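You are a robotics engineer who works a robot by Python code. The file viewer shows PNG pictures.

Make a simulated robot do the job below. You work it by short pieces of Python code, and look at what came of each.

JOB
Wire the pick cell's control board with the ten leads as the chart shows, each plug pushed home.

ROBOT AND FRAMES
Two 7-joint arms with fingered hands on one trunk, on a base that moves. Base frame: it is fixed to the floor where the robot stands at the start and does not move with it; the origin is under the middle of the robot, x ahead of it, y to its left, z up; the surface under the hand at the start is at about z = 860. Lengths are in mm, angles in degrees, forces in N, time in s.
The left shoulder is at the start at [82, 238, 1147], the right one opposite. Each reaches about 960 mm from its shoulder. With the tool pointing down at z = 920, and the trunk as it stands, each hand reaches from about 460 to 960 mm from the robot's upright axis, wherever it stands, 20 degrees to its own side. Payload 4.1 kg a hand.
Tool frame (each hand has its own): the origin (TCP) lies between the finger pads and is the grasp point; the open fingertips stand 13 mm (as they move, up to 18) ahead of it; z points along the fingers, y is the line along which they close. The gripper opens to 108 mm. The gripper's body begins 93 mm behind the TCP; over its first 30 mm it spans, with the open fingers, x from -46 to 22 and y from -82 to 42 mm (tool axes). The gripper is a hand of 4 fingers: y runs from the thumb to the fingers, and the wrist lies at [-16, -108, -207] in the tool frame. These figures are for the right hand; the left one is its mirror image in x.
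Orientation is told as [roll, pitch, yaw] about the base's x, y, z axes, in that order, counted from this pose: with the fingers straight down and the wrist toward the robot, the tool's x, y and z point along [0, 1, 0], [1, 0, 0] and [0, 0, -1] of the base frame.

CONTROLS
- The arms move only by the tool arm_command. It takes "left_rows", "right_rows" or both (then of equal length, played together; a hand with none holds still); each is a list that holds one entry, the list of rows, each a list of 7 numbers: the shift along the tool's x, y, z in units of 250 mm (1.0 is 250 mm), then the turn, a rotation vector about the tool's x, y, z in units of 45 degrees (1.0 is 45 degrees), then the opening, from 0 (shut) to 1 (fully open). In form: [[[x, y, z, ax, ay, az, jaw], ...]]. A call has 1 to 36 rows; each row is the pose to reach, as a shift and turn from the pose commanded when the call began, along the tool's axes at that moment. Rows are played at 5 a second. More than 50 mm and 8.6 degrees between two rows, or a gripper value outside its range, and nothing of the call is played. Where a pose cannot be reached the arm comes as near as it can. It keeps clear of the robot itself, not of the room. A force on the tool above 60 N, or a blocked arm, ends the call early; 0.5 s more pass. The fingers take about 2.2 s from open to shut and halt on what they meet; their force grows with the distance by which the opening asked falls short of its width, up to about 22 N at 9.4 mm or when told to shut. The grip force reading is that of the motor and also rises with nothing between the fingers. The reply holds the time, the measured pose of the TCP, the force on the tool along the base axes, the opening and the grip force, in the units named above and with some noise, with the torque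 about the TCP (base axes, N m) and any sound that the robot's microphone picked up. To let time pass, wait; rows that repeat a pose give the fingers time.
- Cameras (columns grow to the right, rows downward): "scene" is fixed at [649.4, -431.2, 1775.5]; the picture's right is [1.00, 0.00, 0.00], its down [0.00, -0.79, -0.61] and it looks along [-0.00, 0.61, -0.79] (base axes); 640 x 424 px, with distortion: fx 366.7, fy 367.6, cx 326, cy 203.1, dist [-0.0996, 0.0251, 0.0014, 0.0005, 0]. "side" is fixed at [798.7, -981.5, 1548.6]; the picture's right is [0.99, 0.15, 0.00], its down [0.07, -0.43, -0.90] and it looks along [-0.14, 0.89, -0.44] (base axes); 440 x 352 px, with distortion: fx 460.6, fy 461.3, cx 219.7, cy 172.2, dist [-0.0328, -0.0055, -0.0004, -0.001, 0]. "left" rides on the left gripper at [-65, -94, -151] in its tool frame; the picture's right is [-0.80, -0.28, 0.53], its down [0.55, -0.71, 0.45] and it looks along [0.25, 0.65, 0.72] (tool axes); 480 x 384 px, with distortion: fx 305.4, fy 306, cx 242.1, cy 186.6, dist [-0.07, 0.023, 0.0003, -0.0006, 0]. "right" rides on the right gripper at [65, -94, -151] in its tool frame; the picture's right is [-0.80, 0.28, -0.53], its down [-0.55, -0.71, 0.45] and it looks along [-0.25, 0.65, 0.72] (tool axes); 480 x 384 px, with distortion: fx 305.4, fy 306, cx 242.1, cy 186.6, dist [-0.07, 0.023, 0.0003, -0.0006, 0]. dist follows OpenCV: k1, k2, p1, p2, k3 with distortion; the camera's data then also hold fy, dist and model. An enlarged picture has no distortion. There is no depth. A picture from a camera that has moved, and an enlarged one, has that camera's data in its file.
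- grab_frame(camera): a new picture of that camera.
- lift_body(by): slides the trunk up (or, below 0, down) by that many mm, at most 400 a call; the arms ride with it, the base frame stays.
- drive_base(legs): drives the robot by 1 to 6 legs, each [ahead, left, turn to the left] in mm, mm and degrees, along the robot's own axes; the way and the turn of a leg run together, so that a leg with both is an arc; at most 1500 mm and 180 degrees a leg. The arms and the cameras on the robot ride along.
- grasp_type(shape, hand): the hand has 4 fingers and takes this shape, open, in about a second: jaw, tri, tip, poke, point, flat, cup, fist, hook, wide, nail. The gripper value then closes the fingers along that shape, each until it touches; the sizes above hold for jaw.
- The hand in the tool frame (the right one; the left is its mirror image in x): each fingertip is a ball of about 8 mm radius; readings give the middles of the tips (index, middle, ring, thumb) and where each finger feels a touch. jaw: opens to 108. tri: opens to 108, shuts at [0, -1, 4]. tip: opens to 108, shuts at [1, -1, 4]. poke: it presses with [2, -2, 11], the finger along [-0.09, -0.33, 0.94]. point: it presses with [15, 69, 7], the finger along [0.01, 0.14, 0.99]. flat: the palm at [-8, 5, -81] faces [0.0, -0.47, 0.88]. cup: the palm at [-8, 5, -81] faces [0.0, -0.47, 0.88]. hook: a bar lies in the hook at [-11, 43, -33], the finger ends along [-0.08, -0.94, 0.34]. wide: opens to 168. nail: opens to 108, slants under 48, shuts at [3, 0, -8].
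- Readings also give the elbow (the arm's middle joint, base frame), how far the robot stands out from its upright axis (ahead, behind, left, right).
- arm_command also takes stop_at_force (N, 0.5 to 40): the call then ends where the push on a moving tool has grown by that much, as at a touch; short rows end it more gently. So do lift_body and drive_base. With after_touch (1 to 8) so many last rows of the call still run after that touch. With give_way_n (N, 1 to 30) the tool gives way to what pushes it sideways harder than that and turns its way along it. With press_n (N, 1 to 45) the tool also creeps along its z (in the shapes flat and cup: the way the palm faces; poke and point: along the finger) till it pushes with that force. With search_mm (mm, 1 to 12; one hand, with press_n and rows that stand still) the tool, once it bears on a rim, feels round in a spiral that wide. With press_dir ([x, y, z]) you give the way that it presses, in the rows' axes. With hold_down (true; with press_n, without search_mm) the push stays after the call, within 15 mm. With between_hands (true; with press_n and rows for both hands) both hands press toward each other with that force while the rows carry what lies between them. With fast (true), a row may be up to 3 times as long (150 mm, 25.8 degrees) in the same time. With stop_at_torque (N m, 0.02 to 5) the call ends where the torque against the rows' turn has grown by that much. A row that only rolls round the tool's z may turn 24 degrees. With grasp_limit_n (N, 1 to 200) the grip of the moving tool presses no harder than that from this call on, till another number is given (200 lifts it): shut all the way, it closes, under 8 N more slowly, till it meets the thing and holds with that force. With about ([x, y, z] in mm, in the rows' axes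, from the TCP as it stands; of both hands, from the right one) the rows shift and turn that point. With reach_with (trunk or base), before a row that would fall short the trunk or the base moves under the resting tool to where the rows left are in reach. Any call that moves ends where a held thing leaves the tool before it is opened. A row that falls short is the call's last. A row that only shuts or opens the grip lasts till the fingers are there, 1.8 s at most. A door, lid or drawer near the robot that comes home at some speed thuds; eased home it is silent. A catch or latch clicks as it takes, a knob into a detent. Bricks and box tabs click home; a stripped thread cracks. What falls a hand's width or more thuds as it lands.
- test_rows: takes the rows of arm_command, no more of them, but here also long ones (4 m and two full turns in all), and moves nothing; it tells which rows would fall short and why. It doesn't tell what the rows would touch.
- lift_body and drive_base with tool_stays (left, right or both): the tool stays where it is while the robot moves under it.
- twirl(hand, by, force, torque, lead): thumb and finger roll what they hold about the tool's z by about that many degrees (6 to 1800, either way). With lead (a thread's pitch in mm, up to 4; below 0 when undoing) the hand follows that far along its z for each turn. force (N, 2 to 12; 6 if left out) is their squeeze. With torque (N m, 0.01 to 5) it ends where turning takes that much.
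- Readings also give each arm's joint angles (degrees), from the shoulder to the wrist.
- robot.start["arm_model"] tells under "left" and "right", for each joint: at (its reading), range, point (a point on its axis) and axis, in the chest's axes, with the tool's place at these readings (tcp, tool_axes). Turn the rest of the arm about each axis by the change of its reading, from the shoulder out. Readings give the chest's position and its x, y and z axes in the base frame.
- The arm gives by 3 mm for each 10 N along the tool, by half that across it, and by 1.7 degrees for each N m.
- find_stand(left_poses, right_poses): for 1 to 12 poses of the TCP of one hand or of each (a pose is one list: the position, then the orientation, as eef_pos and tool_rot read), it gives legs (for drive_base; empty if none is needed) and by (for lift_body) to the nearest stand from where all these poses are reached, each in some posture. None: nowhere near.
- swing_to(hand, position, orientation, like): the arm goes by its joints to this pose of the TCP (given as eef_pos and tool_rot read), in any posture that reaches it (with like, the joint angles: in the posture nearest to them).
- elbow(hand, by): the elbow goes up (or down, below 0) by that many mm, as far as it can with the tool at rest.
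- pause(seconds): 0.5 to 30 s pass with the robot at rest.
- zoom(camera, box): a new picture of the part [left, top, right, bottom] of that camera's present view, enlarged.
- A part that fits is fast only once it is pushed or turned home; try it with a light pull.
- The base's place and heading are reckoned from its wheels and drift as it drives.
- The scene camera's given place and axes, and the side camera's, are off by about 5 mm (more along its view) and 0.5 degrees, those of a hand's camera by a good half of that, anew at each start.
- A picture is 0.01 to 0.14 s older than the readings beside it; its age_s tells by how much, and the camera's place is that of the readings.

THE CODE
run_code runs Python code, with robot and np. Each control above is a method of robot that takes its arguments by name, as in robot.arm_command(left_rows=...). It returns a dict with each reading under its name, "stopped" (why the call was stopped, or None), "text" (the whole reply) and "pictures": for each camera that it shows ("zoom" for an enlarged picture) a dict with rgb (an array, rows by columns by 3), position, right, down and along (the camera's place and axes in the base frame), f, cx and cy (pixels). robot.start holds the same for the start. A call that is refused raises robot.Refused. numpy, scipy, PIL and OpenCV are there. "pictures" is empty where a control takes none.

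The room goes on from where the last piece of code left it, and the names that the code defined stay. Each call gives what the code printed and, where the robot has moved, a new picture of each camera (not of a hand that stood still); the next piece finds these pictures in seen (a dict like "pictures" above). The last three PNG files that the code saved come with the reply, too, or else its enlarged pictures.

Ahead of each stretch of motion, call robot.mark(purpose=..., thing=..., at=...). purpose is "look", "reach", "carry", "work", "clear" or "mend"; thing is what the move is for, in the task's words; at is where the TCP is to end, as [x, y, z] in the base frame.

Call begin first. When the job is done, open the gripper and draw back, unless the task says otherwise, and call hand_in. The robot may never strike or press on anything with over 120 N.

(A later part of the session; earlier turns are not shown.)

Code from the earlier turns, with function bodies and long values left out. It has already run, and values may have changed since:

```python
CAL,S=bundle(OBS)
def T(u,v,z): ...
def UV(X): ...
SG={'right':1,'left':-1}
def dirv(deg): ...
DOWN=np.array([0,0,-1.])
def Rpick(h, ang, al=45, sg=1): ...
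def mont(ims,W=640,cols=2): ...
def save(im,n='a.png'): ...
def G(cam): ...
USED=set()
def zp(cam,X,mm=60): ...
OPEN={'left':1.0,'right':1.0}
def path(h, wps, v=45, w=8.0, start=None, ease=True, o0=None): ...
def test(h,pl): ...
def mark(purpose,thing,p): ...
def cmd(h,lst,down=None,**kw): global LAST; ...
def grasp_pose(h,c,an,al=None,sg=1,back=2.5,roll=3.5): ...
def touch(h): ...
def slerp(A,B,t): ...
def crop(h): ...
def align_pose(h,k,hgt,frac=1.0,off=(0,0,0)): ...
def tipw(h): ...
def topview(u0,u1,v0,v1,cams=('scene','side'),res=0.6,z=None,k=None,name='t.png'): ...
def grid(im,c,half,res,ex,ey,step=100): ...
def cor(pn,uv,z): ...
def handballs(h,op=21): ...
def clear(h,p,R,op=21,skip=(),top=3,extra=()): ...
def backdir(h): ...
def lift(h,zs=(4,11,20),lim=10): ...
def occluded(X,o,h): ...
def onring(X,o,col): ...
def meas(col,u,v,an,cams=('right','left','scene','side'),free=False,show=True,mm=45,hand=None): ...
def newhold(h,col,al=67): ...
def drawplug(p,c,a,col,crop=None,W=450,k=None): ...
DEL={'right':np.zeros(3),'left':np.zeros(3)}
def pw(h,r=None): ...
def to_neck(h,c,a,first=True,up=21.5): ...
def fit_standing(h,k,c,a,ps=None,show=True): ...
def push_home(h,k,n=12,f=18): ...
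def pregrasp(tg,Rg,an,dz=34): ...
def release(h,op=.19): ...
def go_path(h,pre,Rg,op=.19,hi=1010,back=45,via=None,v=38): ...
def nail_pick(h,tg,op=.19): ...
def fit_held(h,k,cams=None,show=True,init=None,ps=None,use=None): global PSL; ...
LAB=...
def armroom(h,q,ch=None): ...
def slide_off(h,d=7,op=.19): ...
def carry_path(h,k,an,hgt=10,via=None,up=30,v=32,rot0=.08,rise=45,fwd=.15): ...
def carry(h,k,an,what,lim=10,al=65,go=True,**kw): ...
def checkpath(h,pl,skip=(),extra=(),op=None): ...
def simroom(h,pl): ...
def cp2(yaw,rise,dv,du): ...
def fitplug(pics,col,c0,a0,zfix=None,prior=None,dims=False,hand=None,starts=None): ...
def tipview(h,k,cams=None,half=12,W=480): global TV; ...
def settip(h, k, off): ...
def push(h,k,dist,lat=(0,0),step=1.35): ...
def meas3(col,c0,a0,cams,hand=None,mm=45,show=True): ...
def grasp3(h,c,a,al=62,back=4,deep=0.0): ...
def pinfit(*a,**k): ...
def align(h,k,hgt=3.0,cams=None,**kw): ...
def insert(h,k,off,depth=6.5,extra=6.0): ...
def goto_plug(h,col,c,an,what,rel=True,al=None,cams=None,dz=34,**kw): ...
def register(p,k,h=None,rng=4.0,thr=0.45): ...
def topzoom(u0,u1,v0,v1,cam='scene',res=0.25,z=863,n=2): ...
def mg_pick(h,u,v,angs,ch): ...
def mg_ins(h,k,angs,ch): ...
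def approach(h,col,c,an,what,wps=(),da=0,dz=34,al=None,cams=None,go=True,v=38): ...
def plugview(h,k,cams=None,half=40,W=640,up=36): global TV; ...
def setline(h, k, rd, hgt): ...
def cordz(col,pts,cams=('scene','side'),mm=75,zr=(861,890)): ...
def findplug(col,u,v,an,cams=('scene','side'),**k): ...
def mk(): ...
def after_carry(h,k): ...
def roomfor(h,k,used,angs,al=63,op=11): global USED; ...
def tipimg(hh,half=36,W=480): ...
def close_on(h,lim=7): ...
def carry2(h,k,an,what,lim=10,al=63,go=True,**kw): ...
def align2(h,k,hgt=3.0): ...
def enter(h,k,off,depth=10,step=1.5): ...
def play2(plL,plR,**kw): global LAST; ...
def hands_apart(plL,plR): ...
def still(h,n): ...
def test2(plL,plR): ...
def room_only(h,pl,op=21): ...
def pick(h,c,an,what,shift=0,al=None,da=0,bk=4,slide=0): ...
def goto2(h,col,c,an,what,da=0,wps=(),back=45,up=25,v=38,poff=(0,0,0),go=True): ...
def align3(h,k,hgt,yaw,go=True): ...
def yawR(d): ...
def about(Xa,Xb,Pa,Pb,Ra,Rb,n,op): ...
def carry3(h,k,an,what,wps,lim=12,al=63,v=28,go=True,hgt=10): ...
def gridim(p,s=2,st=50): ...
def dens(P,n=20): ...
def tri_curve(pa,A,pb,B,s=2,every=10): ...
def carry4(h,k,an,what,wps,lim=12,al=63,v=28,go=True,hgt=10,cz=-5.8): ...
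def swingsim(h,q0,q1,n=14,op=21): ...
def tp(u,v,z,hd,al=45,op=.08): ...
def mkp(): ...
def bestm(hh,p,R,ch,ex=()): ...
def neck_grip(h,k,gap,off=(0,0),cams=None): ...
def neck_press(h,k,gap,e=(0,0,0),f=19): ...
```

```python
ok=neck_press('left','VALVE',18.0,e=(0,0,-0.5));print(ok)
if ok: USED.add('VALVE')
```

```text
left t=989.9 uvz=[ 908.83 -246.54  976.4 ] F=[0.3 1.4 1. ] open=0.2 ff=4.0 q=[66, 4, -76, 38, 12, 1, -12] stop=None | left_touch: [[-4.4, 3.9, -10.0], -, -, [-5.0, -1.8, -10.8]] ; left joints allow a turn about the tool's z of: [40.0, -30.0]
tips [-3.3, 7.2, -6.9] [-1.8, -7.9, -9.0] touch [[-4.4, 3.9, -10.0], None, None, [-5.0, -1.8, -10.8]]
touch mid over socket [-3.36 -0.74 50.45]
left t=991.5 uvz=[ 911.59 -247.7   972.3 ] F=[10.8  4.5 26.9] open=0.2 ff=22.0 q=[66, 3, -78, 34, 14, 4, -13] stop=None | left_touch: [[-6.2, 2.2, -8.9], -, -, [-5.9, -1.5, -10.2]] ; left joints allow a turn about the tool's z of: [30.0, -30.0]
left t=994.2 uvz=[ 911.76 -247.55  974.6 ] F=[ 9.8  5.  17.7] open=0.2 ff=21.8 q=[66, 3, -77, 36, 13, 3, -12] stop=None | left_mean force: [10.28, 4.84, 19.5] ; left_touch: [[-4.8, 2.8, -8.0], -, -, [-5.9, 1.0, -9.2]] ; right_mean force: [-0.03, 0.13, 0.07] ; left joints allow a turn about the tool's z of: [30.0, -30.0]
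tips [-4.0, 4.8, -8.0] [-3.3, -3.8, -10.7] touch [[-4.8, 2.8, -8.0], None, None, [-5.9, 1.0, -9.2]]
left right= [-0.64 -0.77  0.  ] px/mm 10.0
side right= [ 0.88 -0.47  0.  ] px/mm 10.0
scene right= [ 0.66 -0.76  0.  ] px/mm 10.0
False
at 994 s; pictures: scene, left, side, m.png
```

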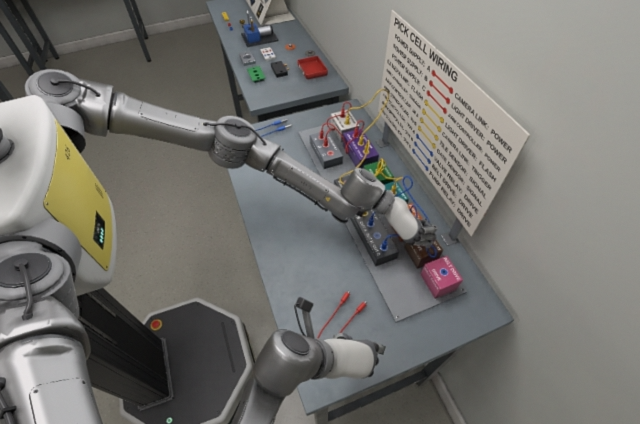

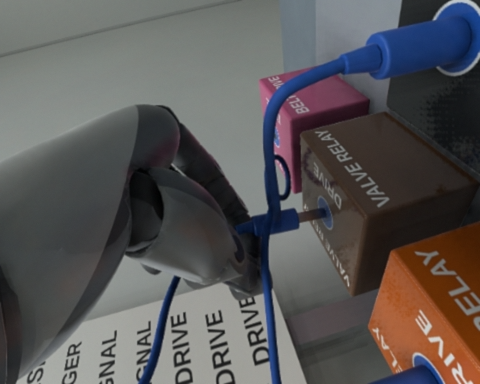

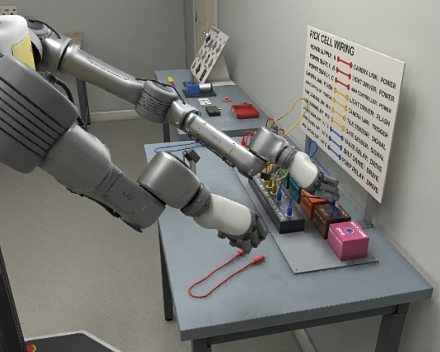

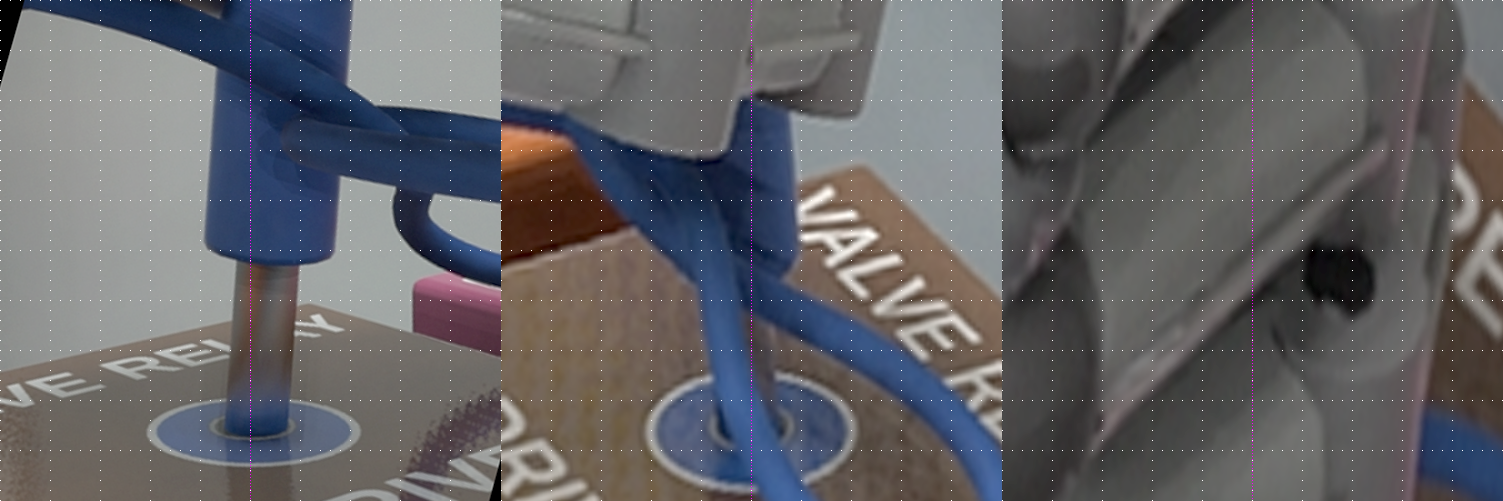

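```python
h,k='left','VALVE'
mark('mend','blue plug in '+LAB[k]+': ease off and take the neck again',pw(h)[0]+T(-6,0,4))
r=cmd(h,[((0,0,3.5),0.0),((0,0,7),.06),((0,0,7),.15)],grasp_limit_n=8)
p0,Rs=pw(h);print(UV(S[k]),UV(p0),UV(Rs@np.array([-2,0,-5.8])))
tgt=S[k]+T(0,0,17.5+25.4+8.5)-Rs@np.array([-2,0,-5.6]);e=tgt-p0;print(UV(e))
r=cmd(h,[(e*.6,.15),(e,.15)]);print('err',UV(tgt-pw(h)[0]))
plugview(h,k,up=32,half=40,cams=(h,'side'),W=640)
```

```text
left t=995.7 uvz=[ 908.32 -247.3   974.5 ] F=[ 1.  -0.5  0.1] open=17.2 ff=0.1 q=[65, 4, -76, 38, 12, 2, -13] stop=None | left joints allow a turn about the tool's z of: [30.0, -30.0]
[ 900.76 -245.19  926.5 ] [ 908.32 -247.3   974.5 ] [-6.01  0.89  0.84]
[-1.73  1.25  2.65]
left t=996.5 uvz=[ 907.39 -246.09  976.  ] F=[0.2 0.3 0.8] open=16.7 ff=0.0 q=[65, 5, -76, 40, 12, 0, -12] stop=None | left joints allow a turn about the tool's z of: [40.0, -30.0]
err [-0.8   0.04  1.15]
left right= [-0.63 -0.78  0.  ] px/mm 8.0
side right= [ 0.88 -0.47  0.  ] px/mm 8.0
at 997 s; pictures: scene, left, side, m.png
```

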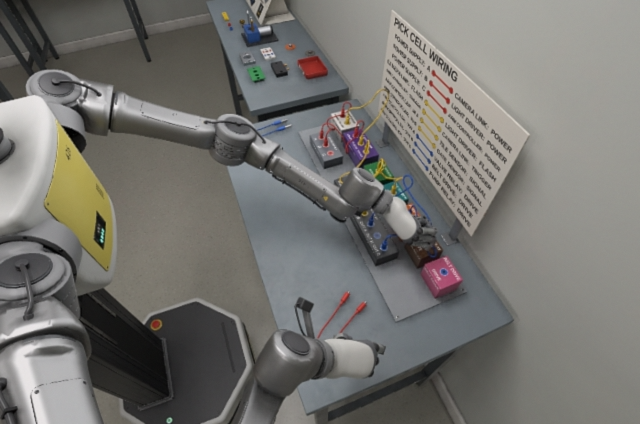

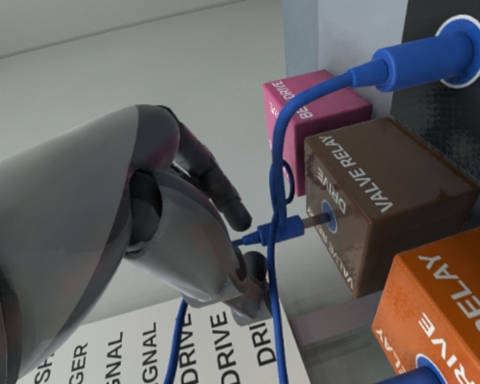

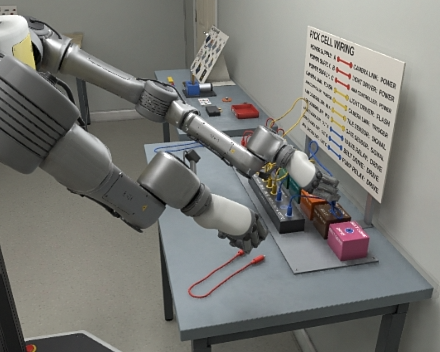

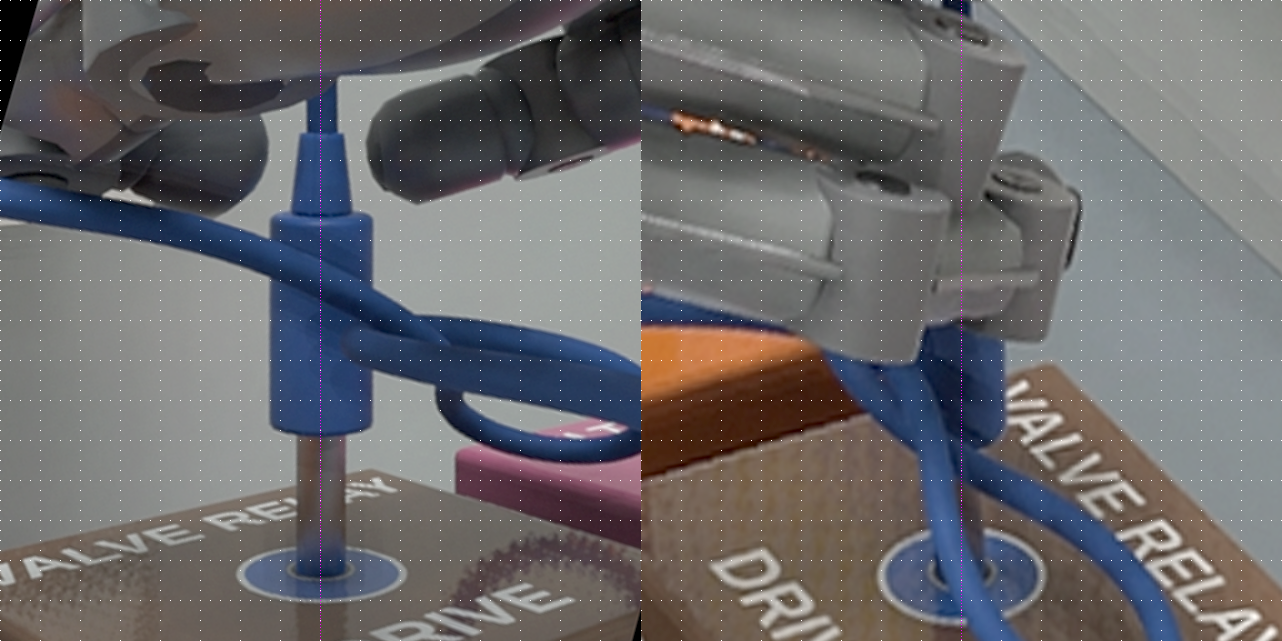

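```python
def neck_press(h,k,gap,e=(0,0,0),f=18):
    mark('work','push plug home in '+LAB[k],pw(h)[0]-[0,0,gap+2]);e=T(*e)
    r=cmd(h,[(e,OPEN[h]*.7),(e,0.0),(e,0.0)],grasp_limit_n=8);touch(h);t=r.get(h+'_touch')
    if not(t and t[0] and t[3]): print('NO NECK');return False
    p0,Rs=pw(h);m=(np.array(t[0])+np.array(t[3]))/2;o=p0+Rs@m-S[k];print('touch mid over socket',UV(o))
    if r[h+'_opening']>3 or m[2]>-3.5 or m[2]<-8.6: print('CHECK');plugview(h,k,up=gap+14,half=gap+22,cams=(h,'side'));return False
    r=cmd(h,[((0,0,0),0.0)]*int(9+gap/3),down=DOWN,press_n=f,grasp_limit_n=200);touch(h)
    plugview(h,k,up=18,half=25,cams=(h,'side','scene'),W=500);return 'snap' in r['text']
ok=neck_press('left','VALVE',17.5,e=(-2.4,0.2,0.3));print(ok)
if ok: USED.add('VALVE')
```

```text
left t=998.4 uvz=[ 903.47 -246.84  976.6 ] F=[-0.3 -0.5  1.2] open=0.2 ff=3.7 q=[65, 5, -76, 41, 11, 0, -12] stop=None | left_mean force: [0.07, -0.2, 1.16] ; left_touch: [[-4.2, 3.3, -5.5], -, -, [-3.4, -3.0, -5.7]] ; right_mean force: [-0.23, -0.01, -0.03] ; left joints allow a turn about the tool's z of: [40.0, -30.0]
tips [-3.1, 9.1, -6.8] [-1.5, -9.0, -9.2] touch [[-4.2, 3.3, -5.5], None, None, [-3.4, -3.0, -5.7]]
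touch mid over socket [-3.96 -0.86 49.23]
left t=1001.8 uvz=[ 903.99 -248.54  959.  ] F=[ 2.9  0.3 13.4] open=0.0 ff=21.9 q=[64, 2, -75, 35, 11, 4, -15] stop=None | left_mean force: [2.0, 1.15, 9.58] ; left_touch: [[-3.8, 3.2, -4.1], -, -, [-3.6, -3.1, -5.4]] ; right_mean force: [0.18, 0.16, 0.0] ; left joints allow a turn about the tool's z of: [30.0, -30.0] ; heard: snap
tips [-2.8, 7.9, -6.6] [-2.8, -7.8, -8.7] touch [[-3.8, 3.2, -4.1], None, None, [-3.6, -3.1, -5.4]]
left right= [-0.63 -0.78  0.  ] px/mm 10.0
side right= [ 0.88 -0.47  0.  ] px/mm 10.0
scene right= [ 0.66 -0.76  0.  ] px/mm 10.0
True
at 1002 s; pictures: scene, left, side, m.png
```

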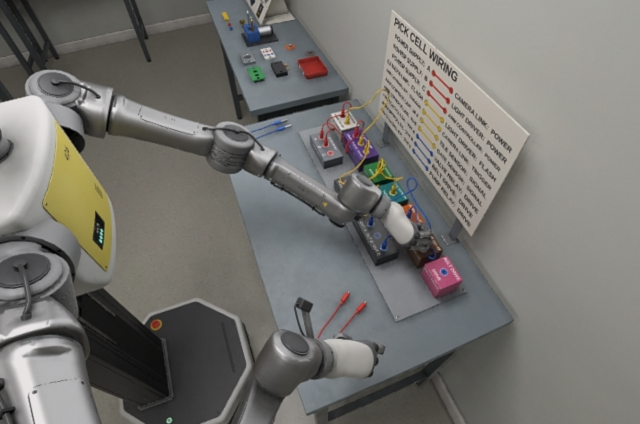

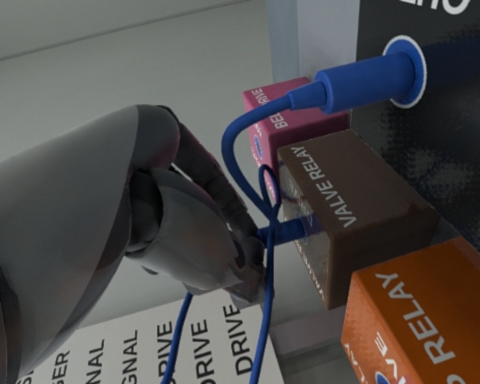

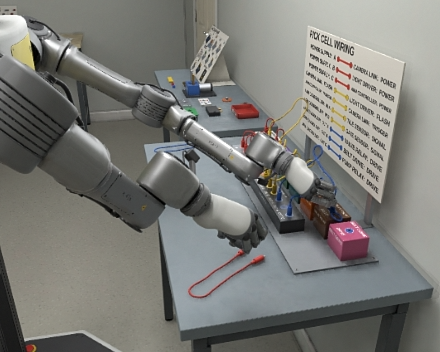

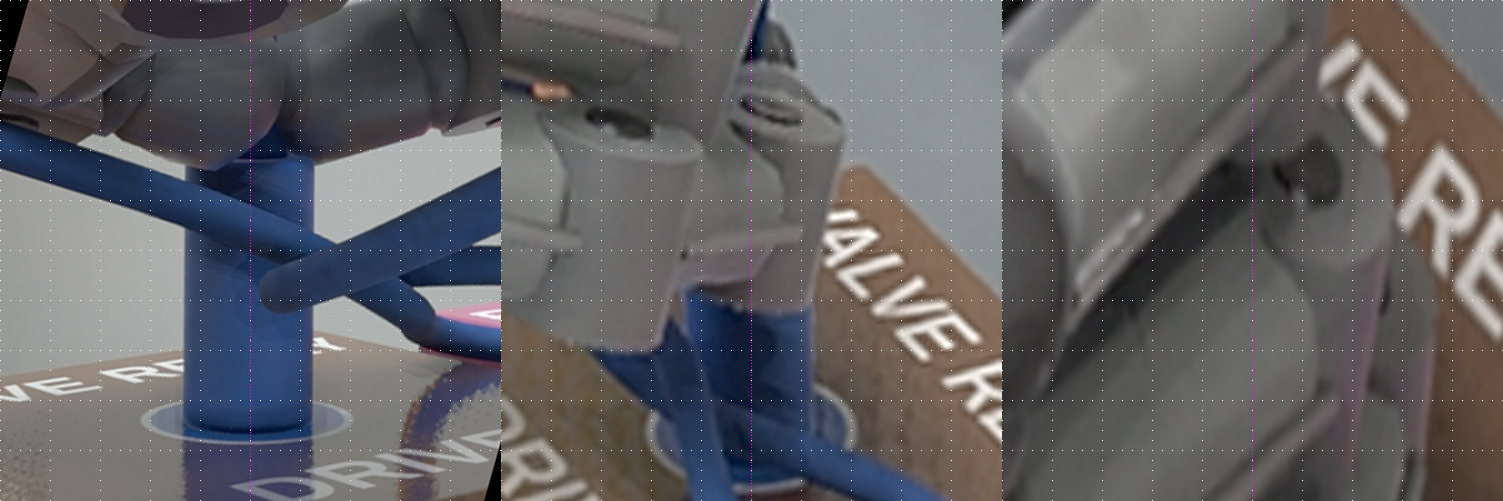

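```python
X=T(830,-140,970)
pa=zp('scene',X,150);pb=zp('side',X,150)
save(gridim(pa),'a.png');save(gridim(pb),'b.png');save(G('right')['rgb'],'c.png')
p0,Rs=pw('left');print('cam',UV(p0+Rs@np.array([-65,-94,-151])),'wrist',UV(p0+Rs@np.array([16,-108,-207])))
```

```text
cam [ 754.95 -131.9   965.7 ] wrist [ 743.69 -113.22 1062.74]
at 1002 s; pictures: a.png, b.png, c.png
```

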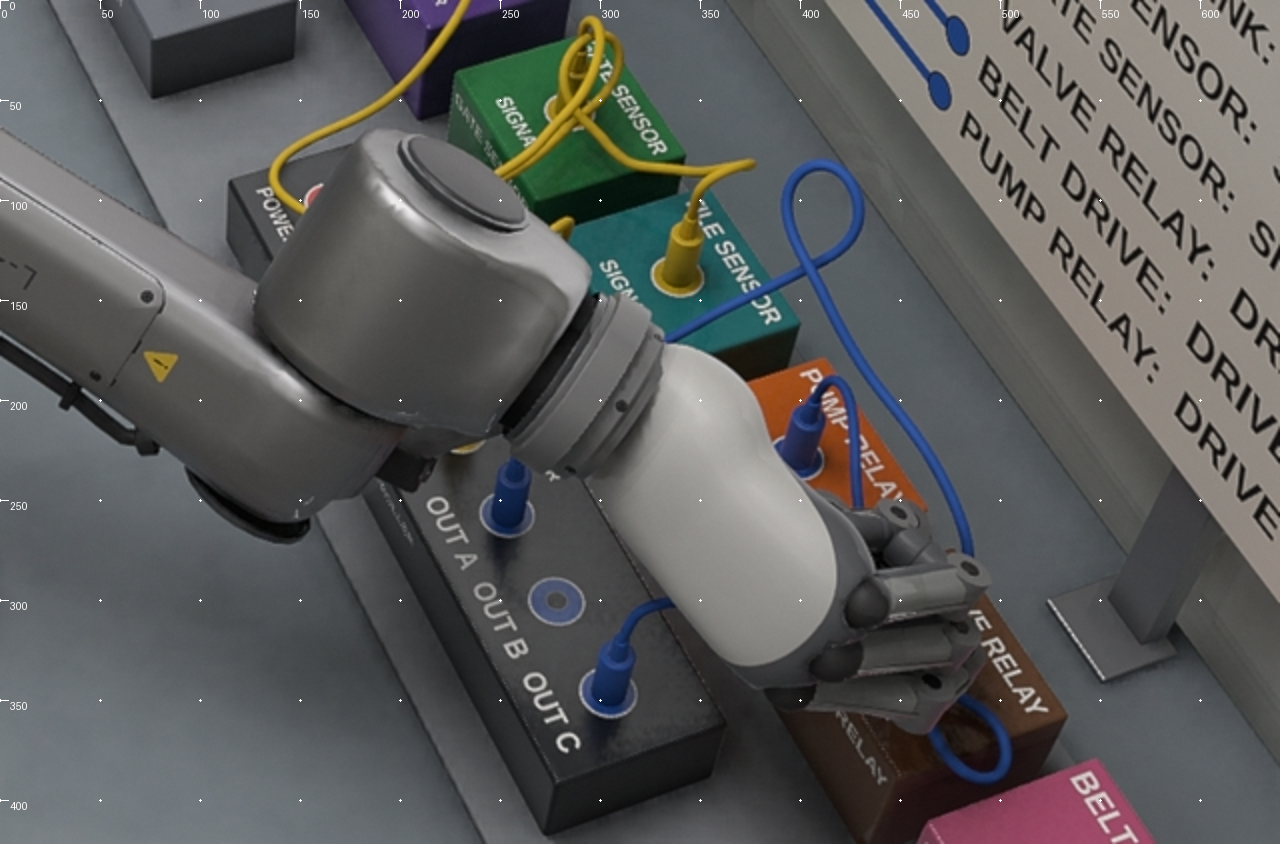

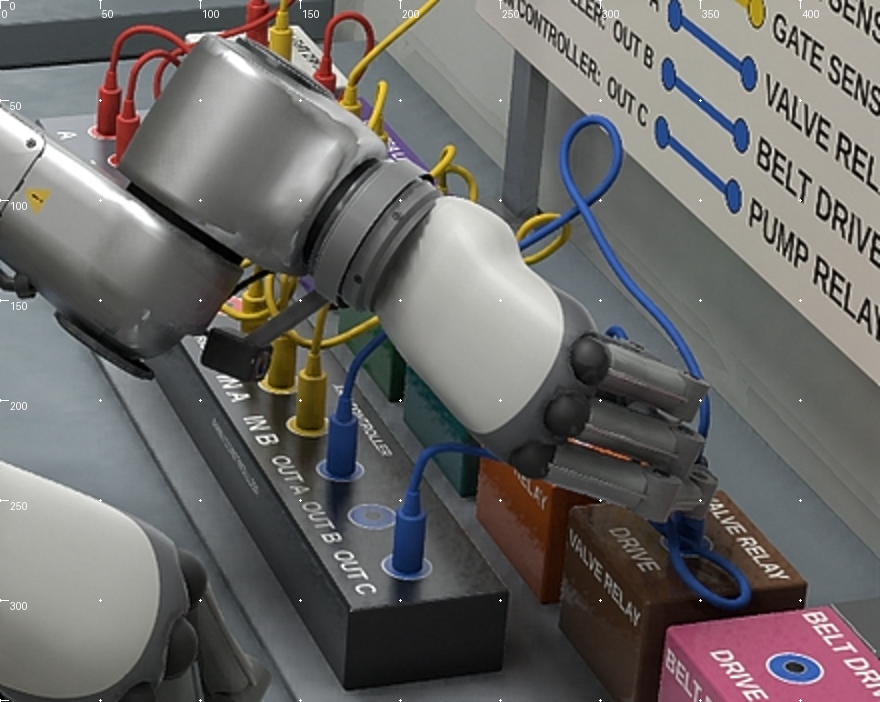

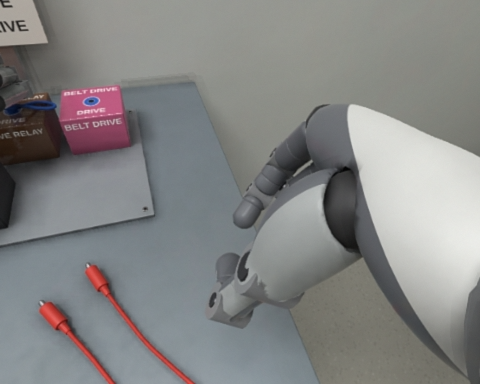

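```python
r3a=meas('R',651,-295.7,30,cams=('scene','right'),hand='right',show=False);r3b=meas('R',674,-332,27,cams=('scene','right'),hand='right',show=False)
cR,aR=r3a
for da in (-9,-5,0,5):
    tg,Rg=grasp_pose('right',cR,aR+da,roll=1.0,back=4);print(da,clear('right',tg,Rg,top=3,extra=[r3b]))
tgR,RgR=grasp_pose('right',cR,aR,roll=1.0,back=4);preR=pregrasp(tgR,RgR,aR,34)
Rw=Rpick('left',-75,60);waitL=T(630,330,1070)
def mkL():
    p0,Rs=pw('left')
    return path('left',[(p0+backdir('left')*40+[0,0,16],Rs,.19),(p0+backdir('left')*100+[0,0,75],slerp(Rs,Rw,.12),.19),(T(690,0,1085),slerp(Rs,Rw,.55),.19),(waitL,Rw,.19)],v=40,w=8,o0=.19)
def mkR(n):
    p0,Rs=pw('right');return still('right',n)+path('right',[(preR+[0,0,35]+(p0-preR)*[.15,.15,0],slerp(Rs,RgR,.9),.19),(preR,RgR,.19)],v=25,w=6)
plL=mkL();plR=mkR(len(plL)-11);room_only('left',plL[1:]);room_only('right',plR);hands_apart(plL,plR);test2(plL,plR);simroom('left',plL);simroom('right',plR);print(len(plL),len(plR))
```

```text
plug [ 646.27 -287.67  866.37] ang 35.6 az -0.00 {'scene': '36/52', 'right': '39/52'}
plug [ 674.36 -328.04  866.38] ang 25.7 az -0.00 {'scene': '37/52', 'right': '48/52'}
-9 [(4.7, 'table', 'th1'), (7.3, 'plug0', 'idx1'), (75.9, 'plate', 'idx1')]
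-5 [(4.7, 'table', 'th1'), (6.4, 'plug0', 'idx1'), (73.7, 'plate', 'idx1')]
0 [(4.7, 'table', 'th1'), (5.7, 'plug0', 'idx1'), (71.1, 'plate', 'idx1')]
5 [(4.7, 'table', 'th1'), (5.5, 'plug0', 'idx1'), (68.6, 'plate', 'idx1')]
left rows 20 room ((49.6, 'VALVEn', 'th0'), 0)
right rows 19 room ((38.7, 'table', 'th1'), 18)
hands apart 212 3
['every row is in reach']
arm room ((98, 'AC'), 0, 29, 0) least margin 12 end q [  8  46  11 121  54 -79  46]
arm room ((146, 'table'), 18, 3, 0) least margin 3 end q [  58   56 -104  122    9  -83  169]
21 19
at 1002 s; pictures: scene, side, 1957_zoom.png, 1959_zoom.png, 1961_zoom.png
```

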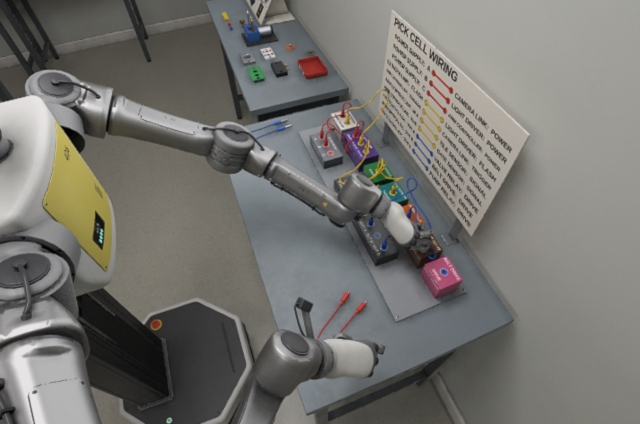

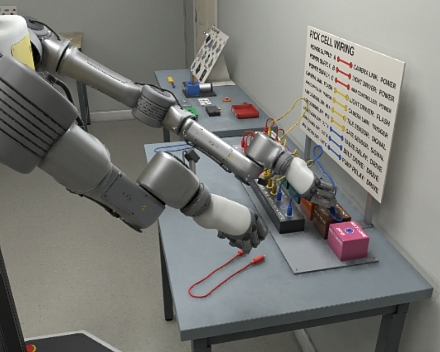

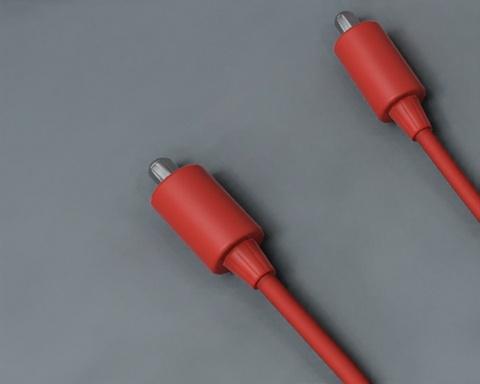

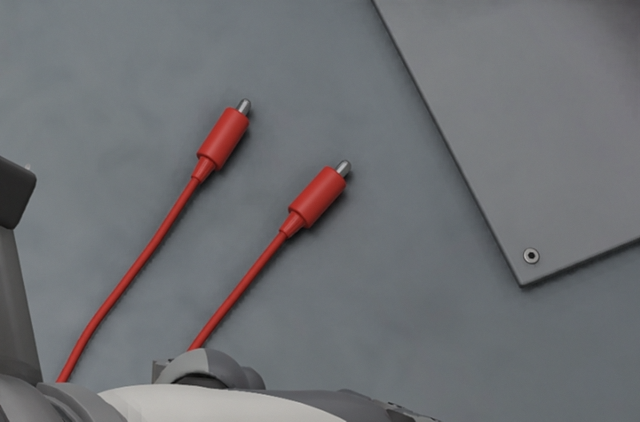

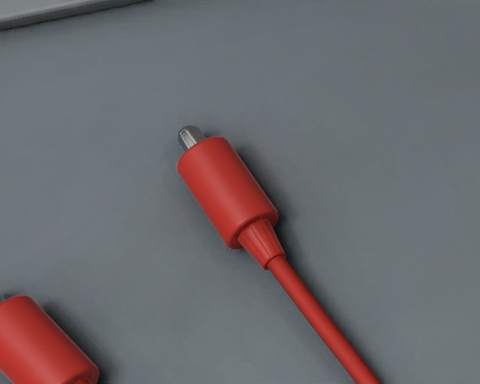

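```python
tgR,RgR=grasp_pose('right',cR,aR+5,roll=1.0,back=4);preR=pregrasp(tgR,RgR,aR+5,34)
pl_=mkR(0)+[(tgR-[0,0,4],RgR,.19)];print(test('right',pl_).split('\n')[0])
release('left')
plL=mkL();plR=mkR(len(plL)-11)
mark('reach','first plug of the red lead (power supply C - controller power)',preR)
r=play2(plL,plR)
cR,aR=meas('R',*UV(cR)[:2],aR,cams=('right',),hand='right',show=False)
save(mont([drawplug(zp('right',cR,45),cR,dirv(aR),'R'),zp('scene',S['AC_P']+[0,0,15],55)['rgb'],zp('side',S['AC_P']+[0,0,15],55)['rgb']],600,3),'m.png')
```

```text
every row is in reach
left t=1003.3 uvz=[ 904.17 -248.07  958.7 ] F=[ 0.2 -0.1  0. ] open=25.0 ff=0.0 q=[64, 3, -74, 36, 11, 3, -14] stop=None | left joints allow a turn about the tool's z of: [30.0, -30.0]
left t=1008.6 uvz=[ 626.68  329.05 1071.3 ] F=[ 0.2  0.1 -0.1] open=21.0 ff=0.0 q=[8, 45, 11, 123, 53, -82, 47] stop=None | left joints allow a turn about the tool's z of: [210.0, -120.0] ; right joints allow a turn about the tool's z of: [60.0, -90.0]
right t=1008.6 uvz=[ 626.53 -303.65  897.6 ] F=[ 0.4  0.  -0.3] open=19.2 ff=0.1 q=[48, 58, -92, 122, 4, -80, 157] stop=None | left joints allow a turn about the tool's z of: [210.0, -120.0] ; right joints allow a turn about the tool's z of: [60.0, -90.0]
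plug [ 645.37 -287.04  866.39] ang 35.4 az -0.00 {'right': '44/44'}
at 1009 s; pictures: scene, right, left, side, m.png
```

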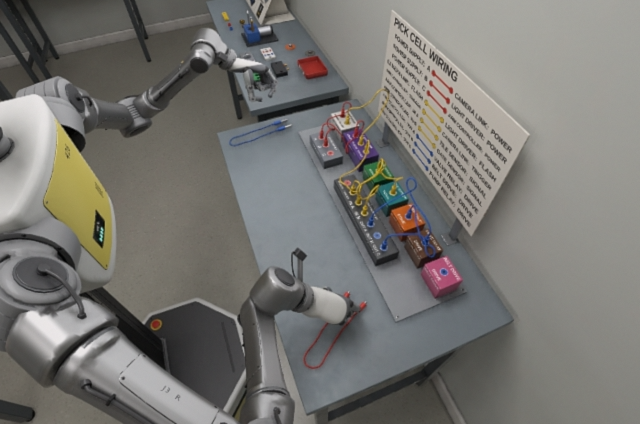

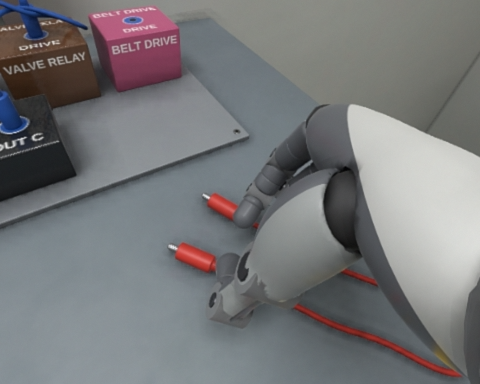

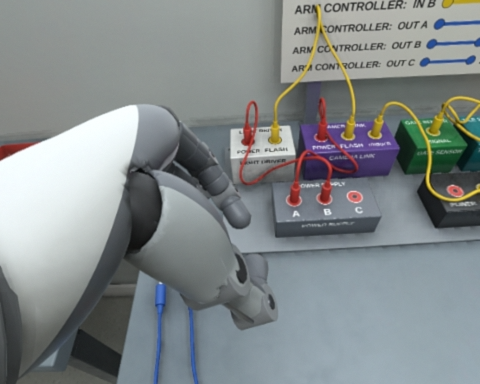

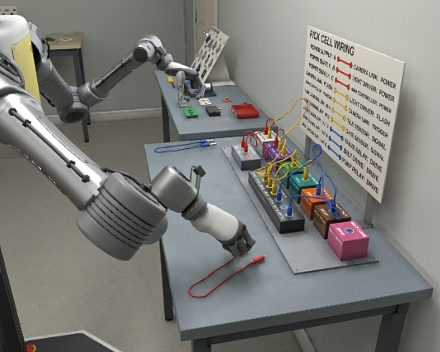

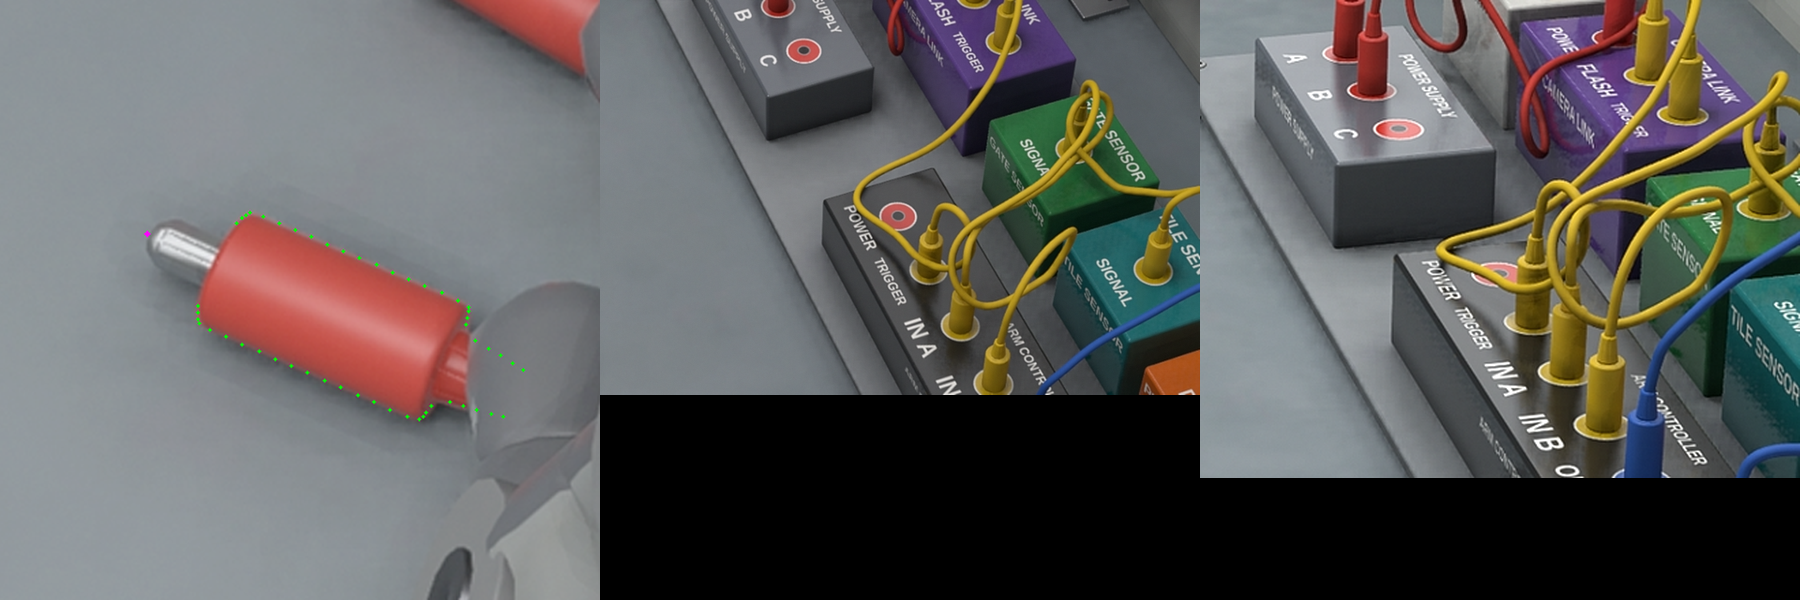

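```python
ok=pick('right',cR,aR,'first plug of the red lead (power supply C - controller power)',al=62,da=3,bk=3.5,shift=1);print(ok)
X=S['AC_P']+[0,0,15];pa=zp('scene',X,50);pb=zp('side',X,50);pc=zp('left',X,50)
save(gridim(pa),'a.png');save(gridim(pb),'b.png')
```

```text
room [(4.7, 'table', 'th1'), (70.9, 'plate', 'idx1'), (118.4, 'AC', 'idx0')]
path room (7.7, 'table', 'th1')
right t=1009.8 uvz=[ 643.36 -288.25  867.2 ] F=[-0.6  0.5  0.1] open=19.2 ff=0.0 q=[41, 52, -84, 114, 3, -80, 152] stop=None | right joints allow a turn about the tool's z of: [70.0, -80.0]
err [ 0.39  1.19 -4.14]
right t=1011.0 uvz=[ 642.75 -288.99  860.4 ] F=[ 0.2 -0.1  3.3] open=20.7 ff=0.1 q=[41, 51, -84, 114, 2, -80, 153] stop=None | left_mean force: [0.35, -0.15, -0.06] ; right_mean force: [0.25, 0.04, 2.87] ; right_touch: [[-2.8, 13.9, -1.6], -, -, [-5.4, -12.0, -0.6]] ; right joints allow a turn about the tool's z of: [70.0, -80.0]
tips [2.3, 18.2, -7.5] [1.6, -17.1, -9.2] touch [[-2.8, 13.9, -1.6], None, None, [-5.4, -12.0, -0.6]]
err [0.99 1.92 2.66]
right t=1012.3 uvz=[ 643.46 -289.37  860.5 ] F=[0.  0.3 0. ] open=11.8 ff=2.7 q=[41, 51, -84, 114, 3, -80, 153] stop=None | left_mean force: [0.16, 0.05, 0.41] ; right_mean force: [0.08, -0.01, 2.68] ; right_touch: [[2.5, 6.3, -6.9], -, -, [1.8, -5.9, -8.3]] ; right joints allow a turn about the tool's z of: [70.0, -80.0]
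tips [2.9, 11.6, -7.9] [2.5, -11.7, -9.9] touch [[2.5, 6.3, -6.9], None, None, [1.8, -5.9, -8.3]]
True
at 1012 s; pictures: scene, right, side, a.png, b.png
```

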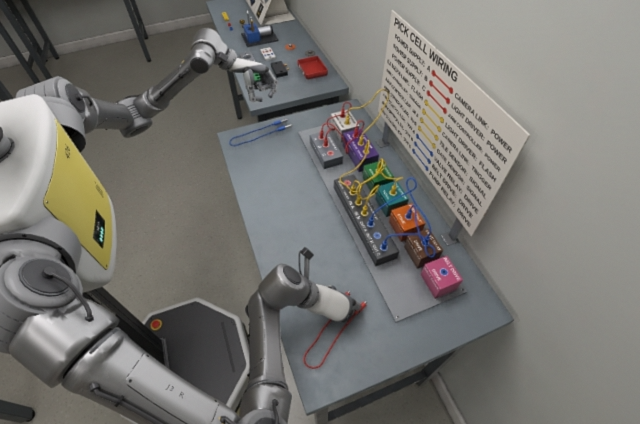

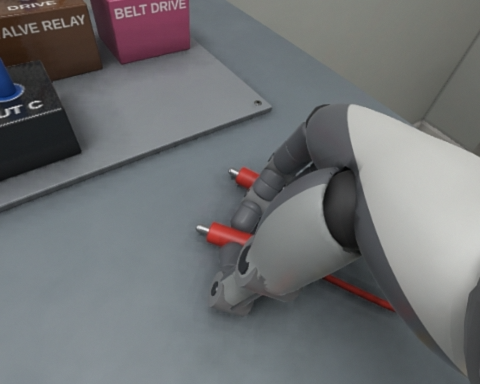

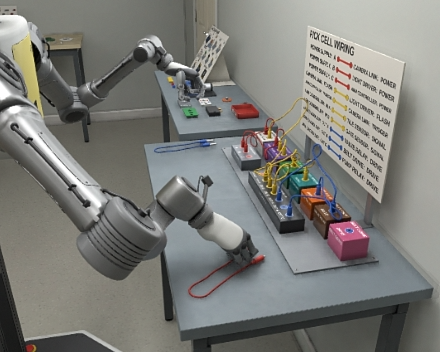

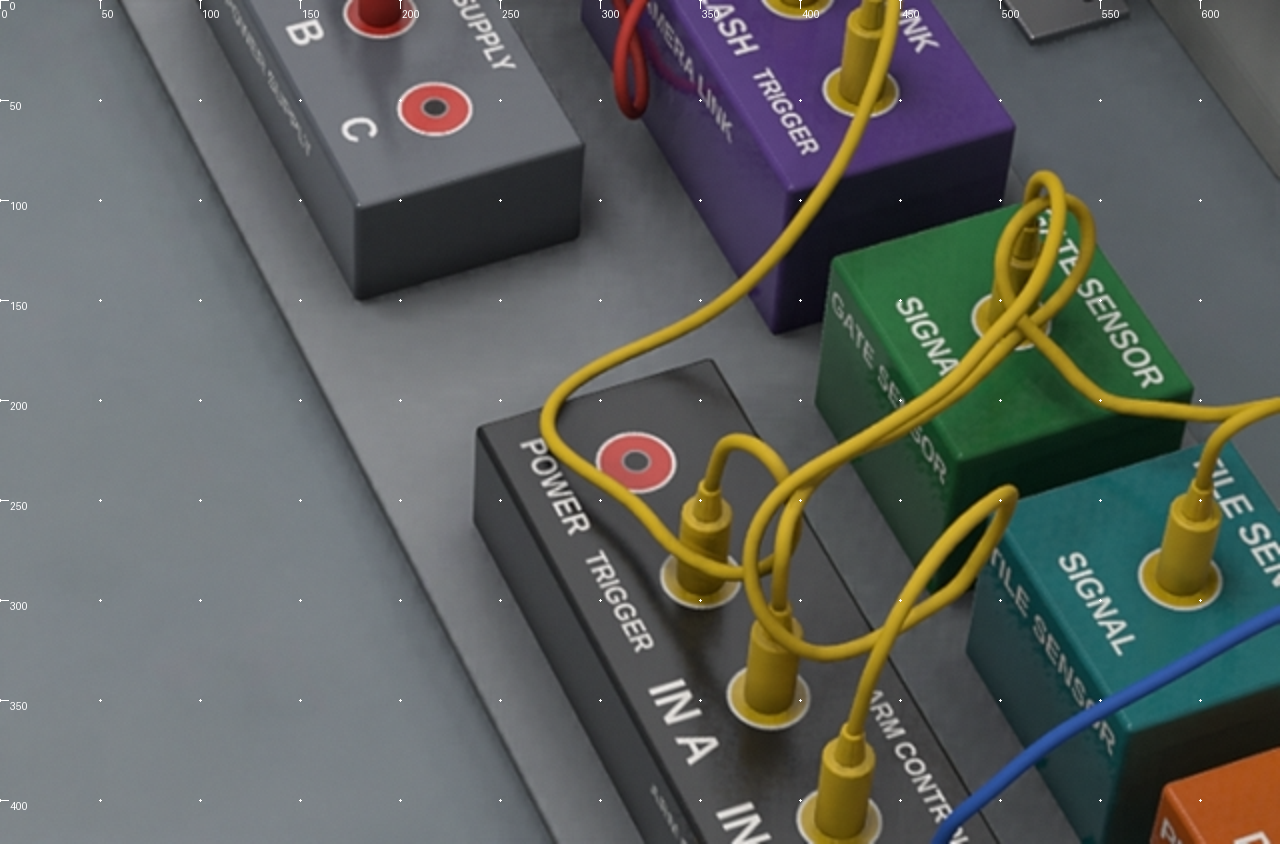

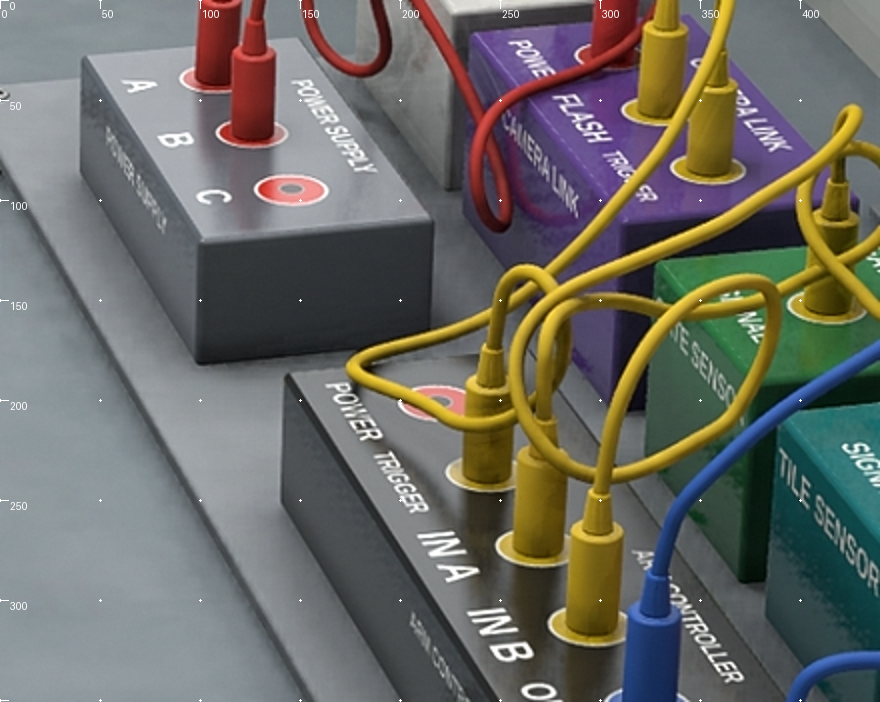

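```python
print(roomfor('right','AC_P',USED,[-35,-30,-25,-20]))
carry3('right','AC_P',-27,'first plug of the red lead',[(638,-270,915,.08),(630,-130,965,.5),(665,10,990,.88),(765,48,985,1.0)],al=62,hgt=12)
```

```text
[(-35, 15.6, 'AC_T', 'th1', 25), (-30, 12.4, 'AC_T', 'th1', 28), (-25, 9.2, 'AC_T', 'th1', 31), (-20, 5.9, 'AC_T', 'th1', 33)]
rows 26 least room [((13.9, 'AC_Tn', 'th1'), 25), ((17.7, 'AC_Tn', 'th1'), 24)] | every row is in reach
arm room ((113, 'table'), 0, 20, 0) least margin 12 end q [  86    5 -125   69    8  -56   64]
right t=1018.4 uvz=[801.45  45.25 941.6 ] F=[ 0.4 -0.1 -0.1] open=6.9 ff=5.0 q=[82, 7, -120, 70, 5, -58, 60] stop=None | right_touch: [[1.9, 4.8, -5.7], -, -, [1.4, -5.7, -7.3]] ; right joints allow a turn about the tool's z of: [70.0, -50.0]
tips [4.1, 11.6, -7.5] [2.7, -11.8, -9.3] touch [[1.9, 4.8, -5.7], None, None, [1.4, -5.7, -7.3]]
reg [-0.27  1.44 -0.62] 0.4392996014377643
tip expected [ 1.34  3.65 10.27]
right right= [ 0.06 -1.    0.  ] px/mm 10.0
side right= [ 0.95 -0.31 -0.  ] px/mm 10.0
at 1018 s; pictures: scene, right, side, m.png
```

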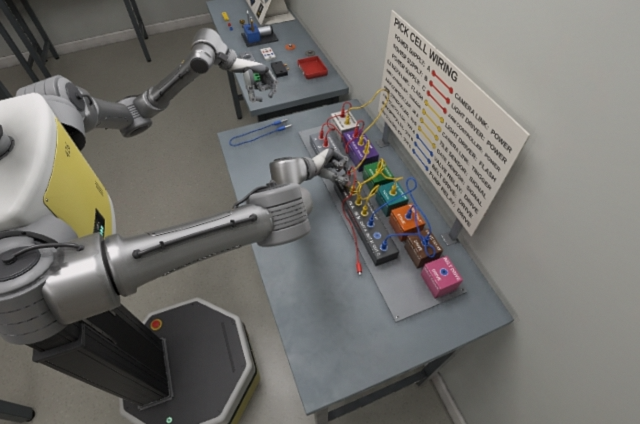

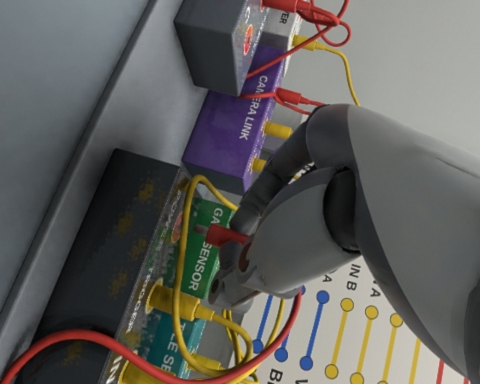

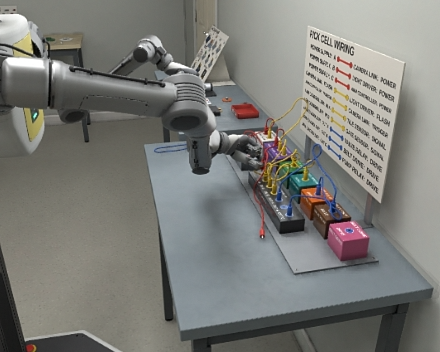

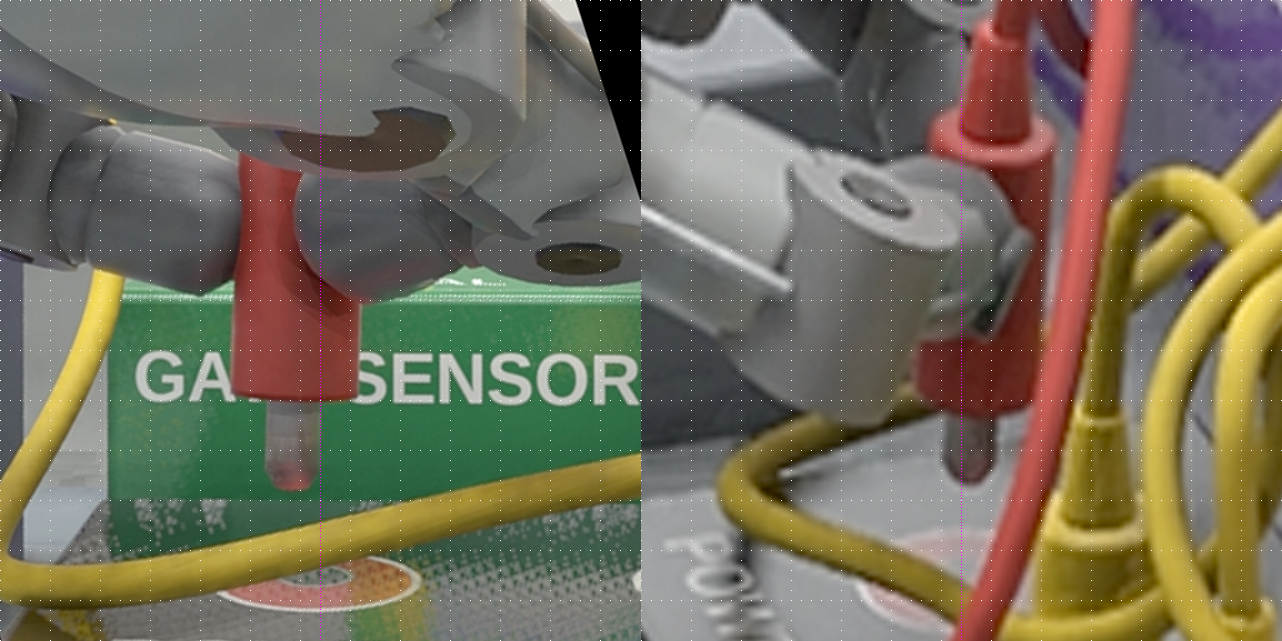

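```python
setline('right','AC_P',{'right':(-3.1,-2.2),'side':(0.7,-4.5)},9.1); align2('right','AC_P',2.6)
```

```text
tip [1.78 3.2  9.1 ] tilt [-4.09  1.97] held [ 4.06 -0.5  -1.46] [0.92 0.   0.4 ]
room [(15.2, 'AC_Tn', 'th1'), (15.5, 'AC_T', 'th1')]
right t=1019.5 uvz=[795.9   43.8  934.18] F=[-0.2  0.4  0.8] open=7.4 ff=5.6 q=[80, 6, -120, 69, 1, -61, 59] stop=None | right_touch: [[2.3, 5.7, -6.0], -, -, [1.2, -6.0, -6.9]] ; right joints allow a turn about the tool's z of: [60.0, -90.0]
tips [2.7, 10.8, -6.9] [2.7, -11.8, -9.3] touch [[2.3, 5.7, -6.0], None, None, [1.2, -6.0, -6.9]]
reg [-0.23  0.01 -1.25] 0.1202640903699139
tip expected [-1.69 -1.89  1.37]
right right= [ 0.06 -1.    0.  ] px/mm 12.8
side right= [ 0.95 -0.31 -0.  ] px/mm 12.8
at 1019 s; pictures: scene, right, side, m.png
```

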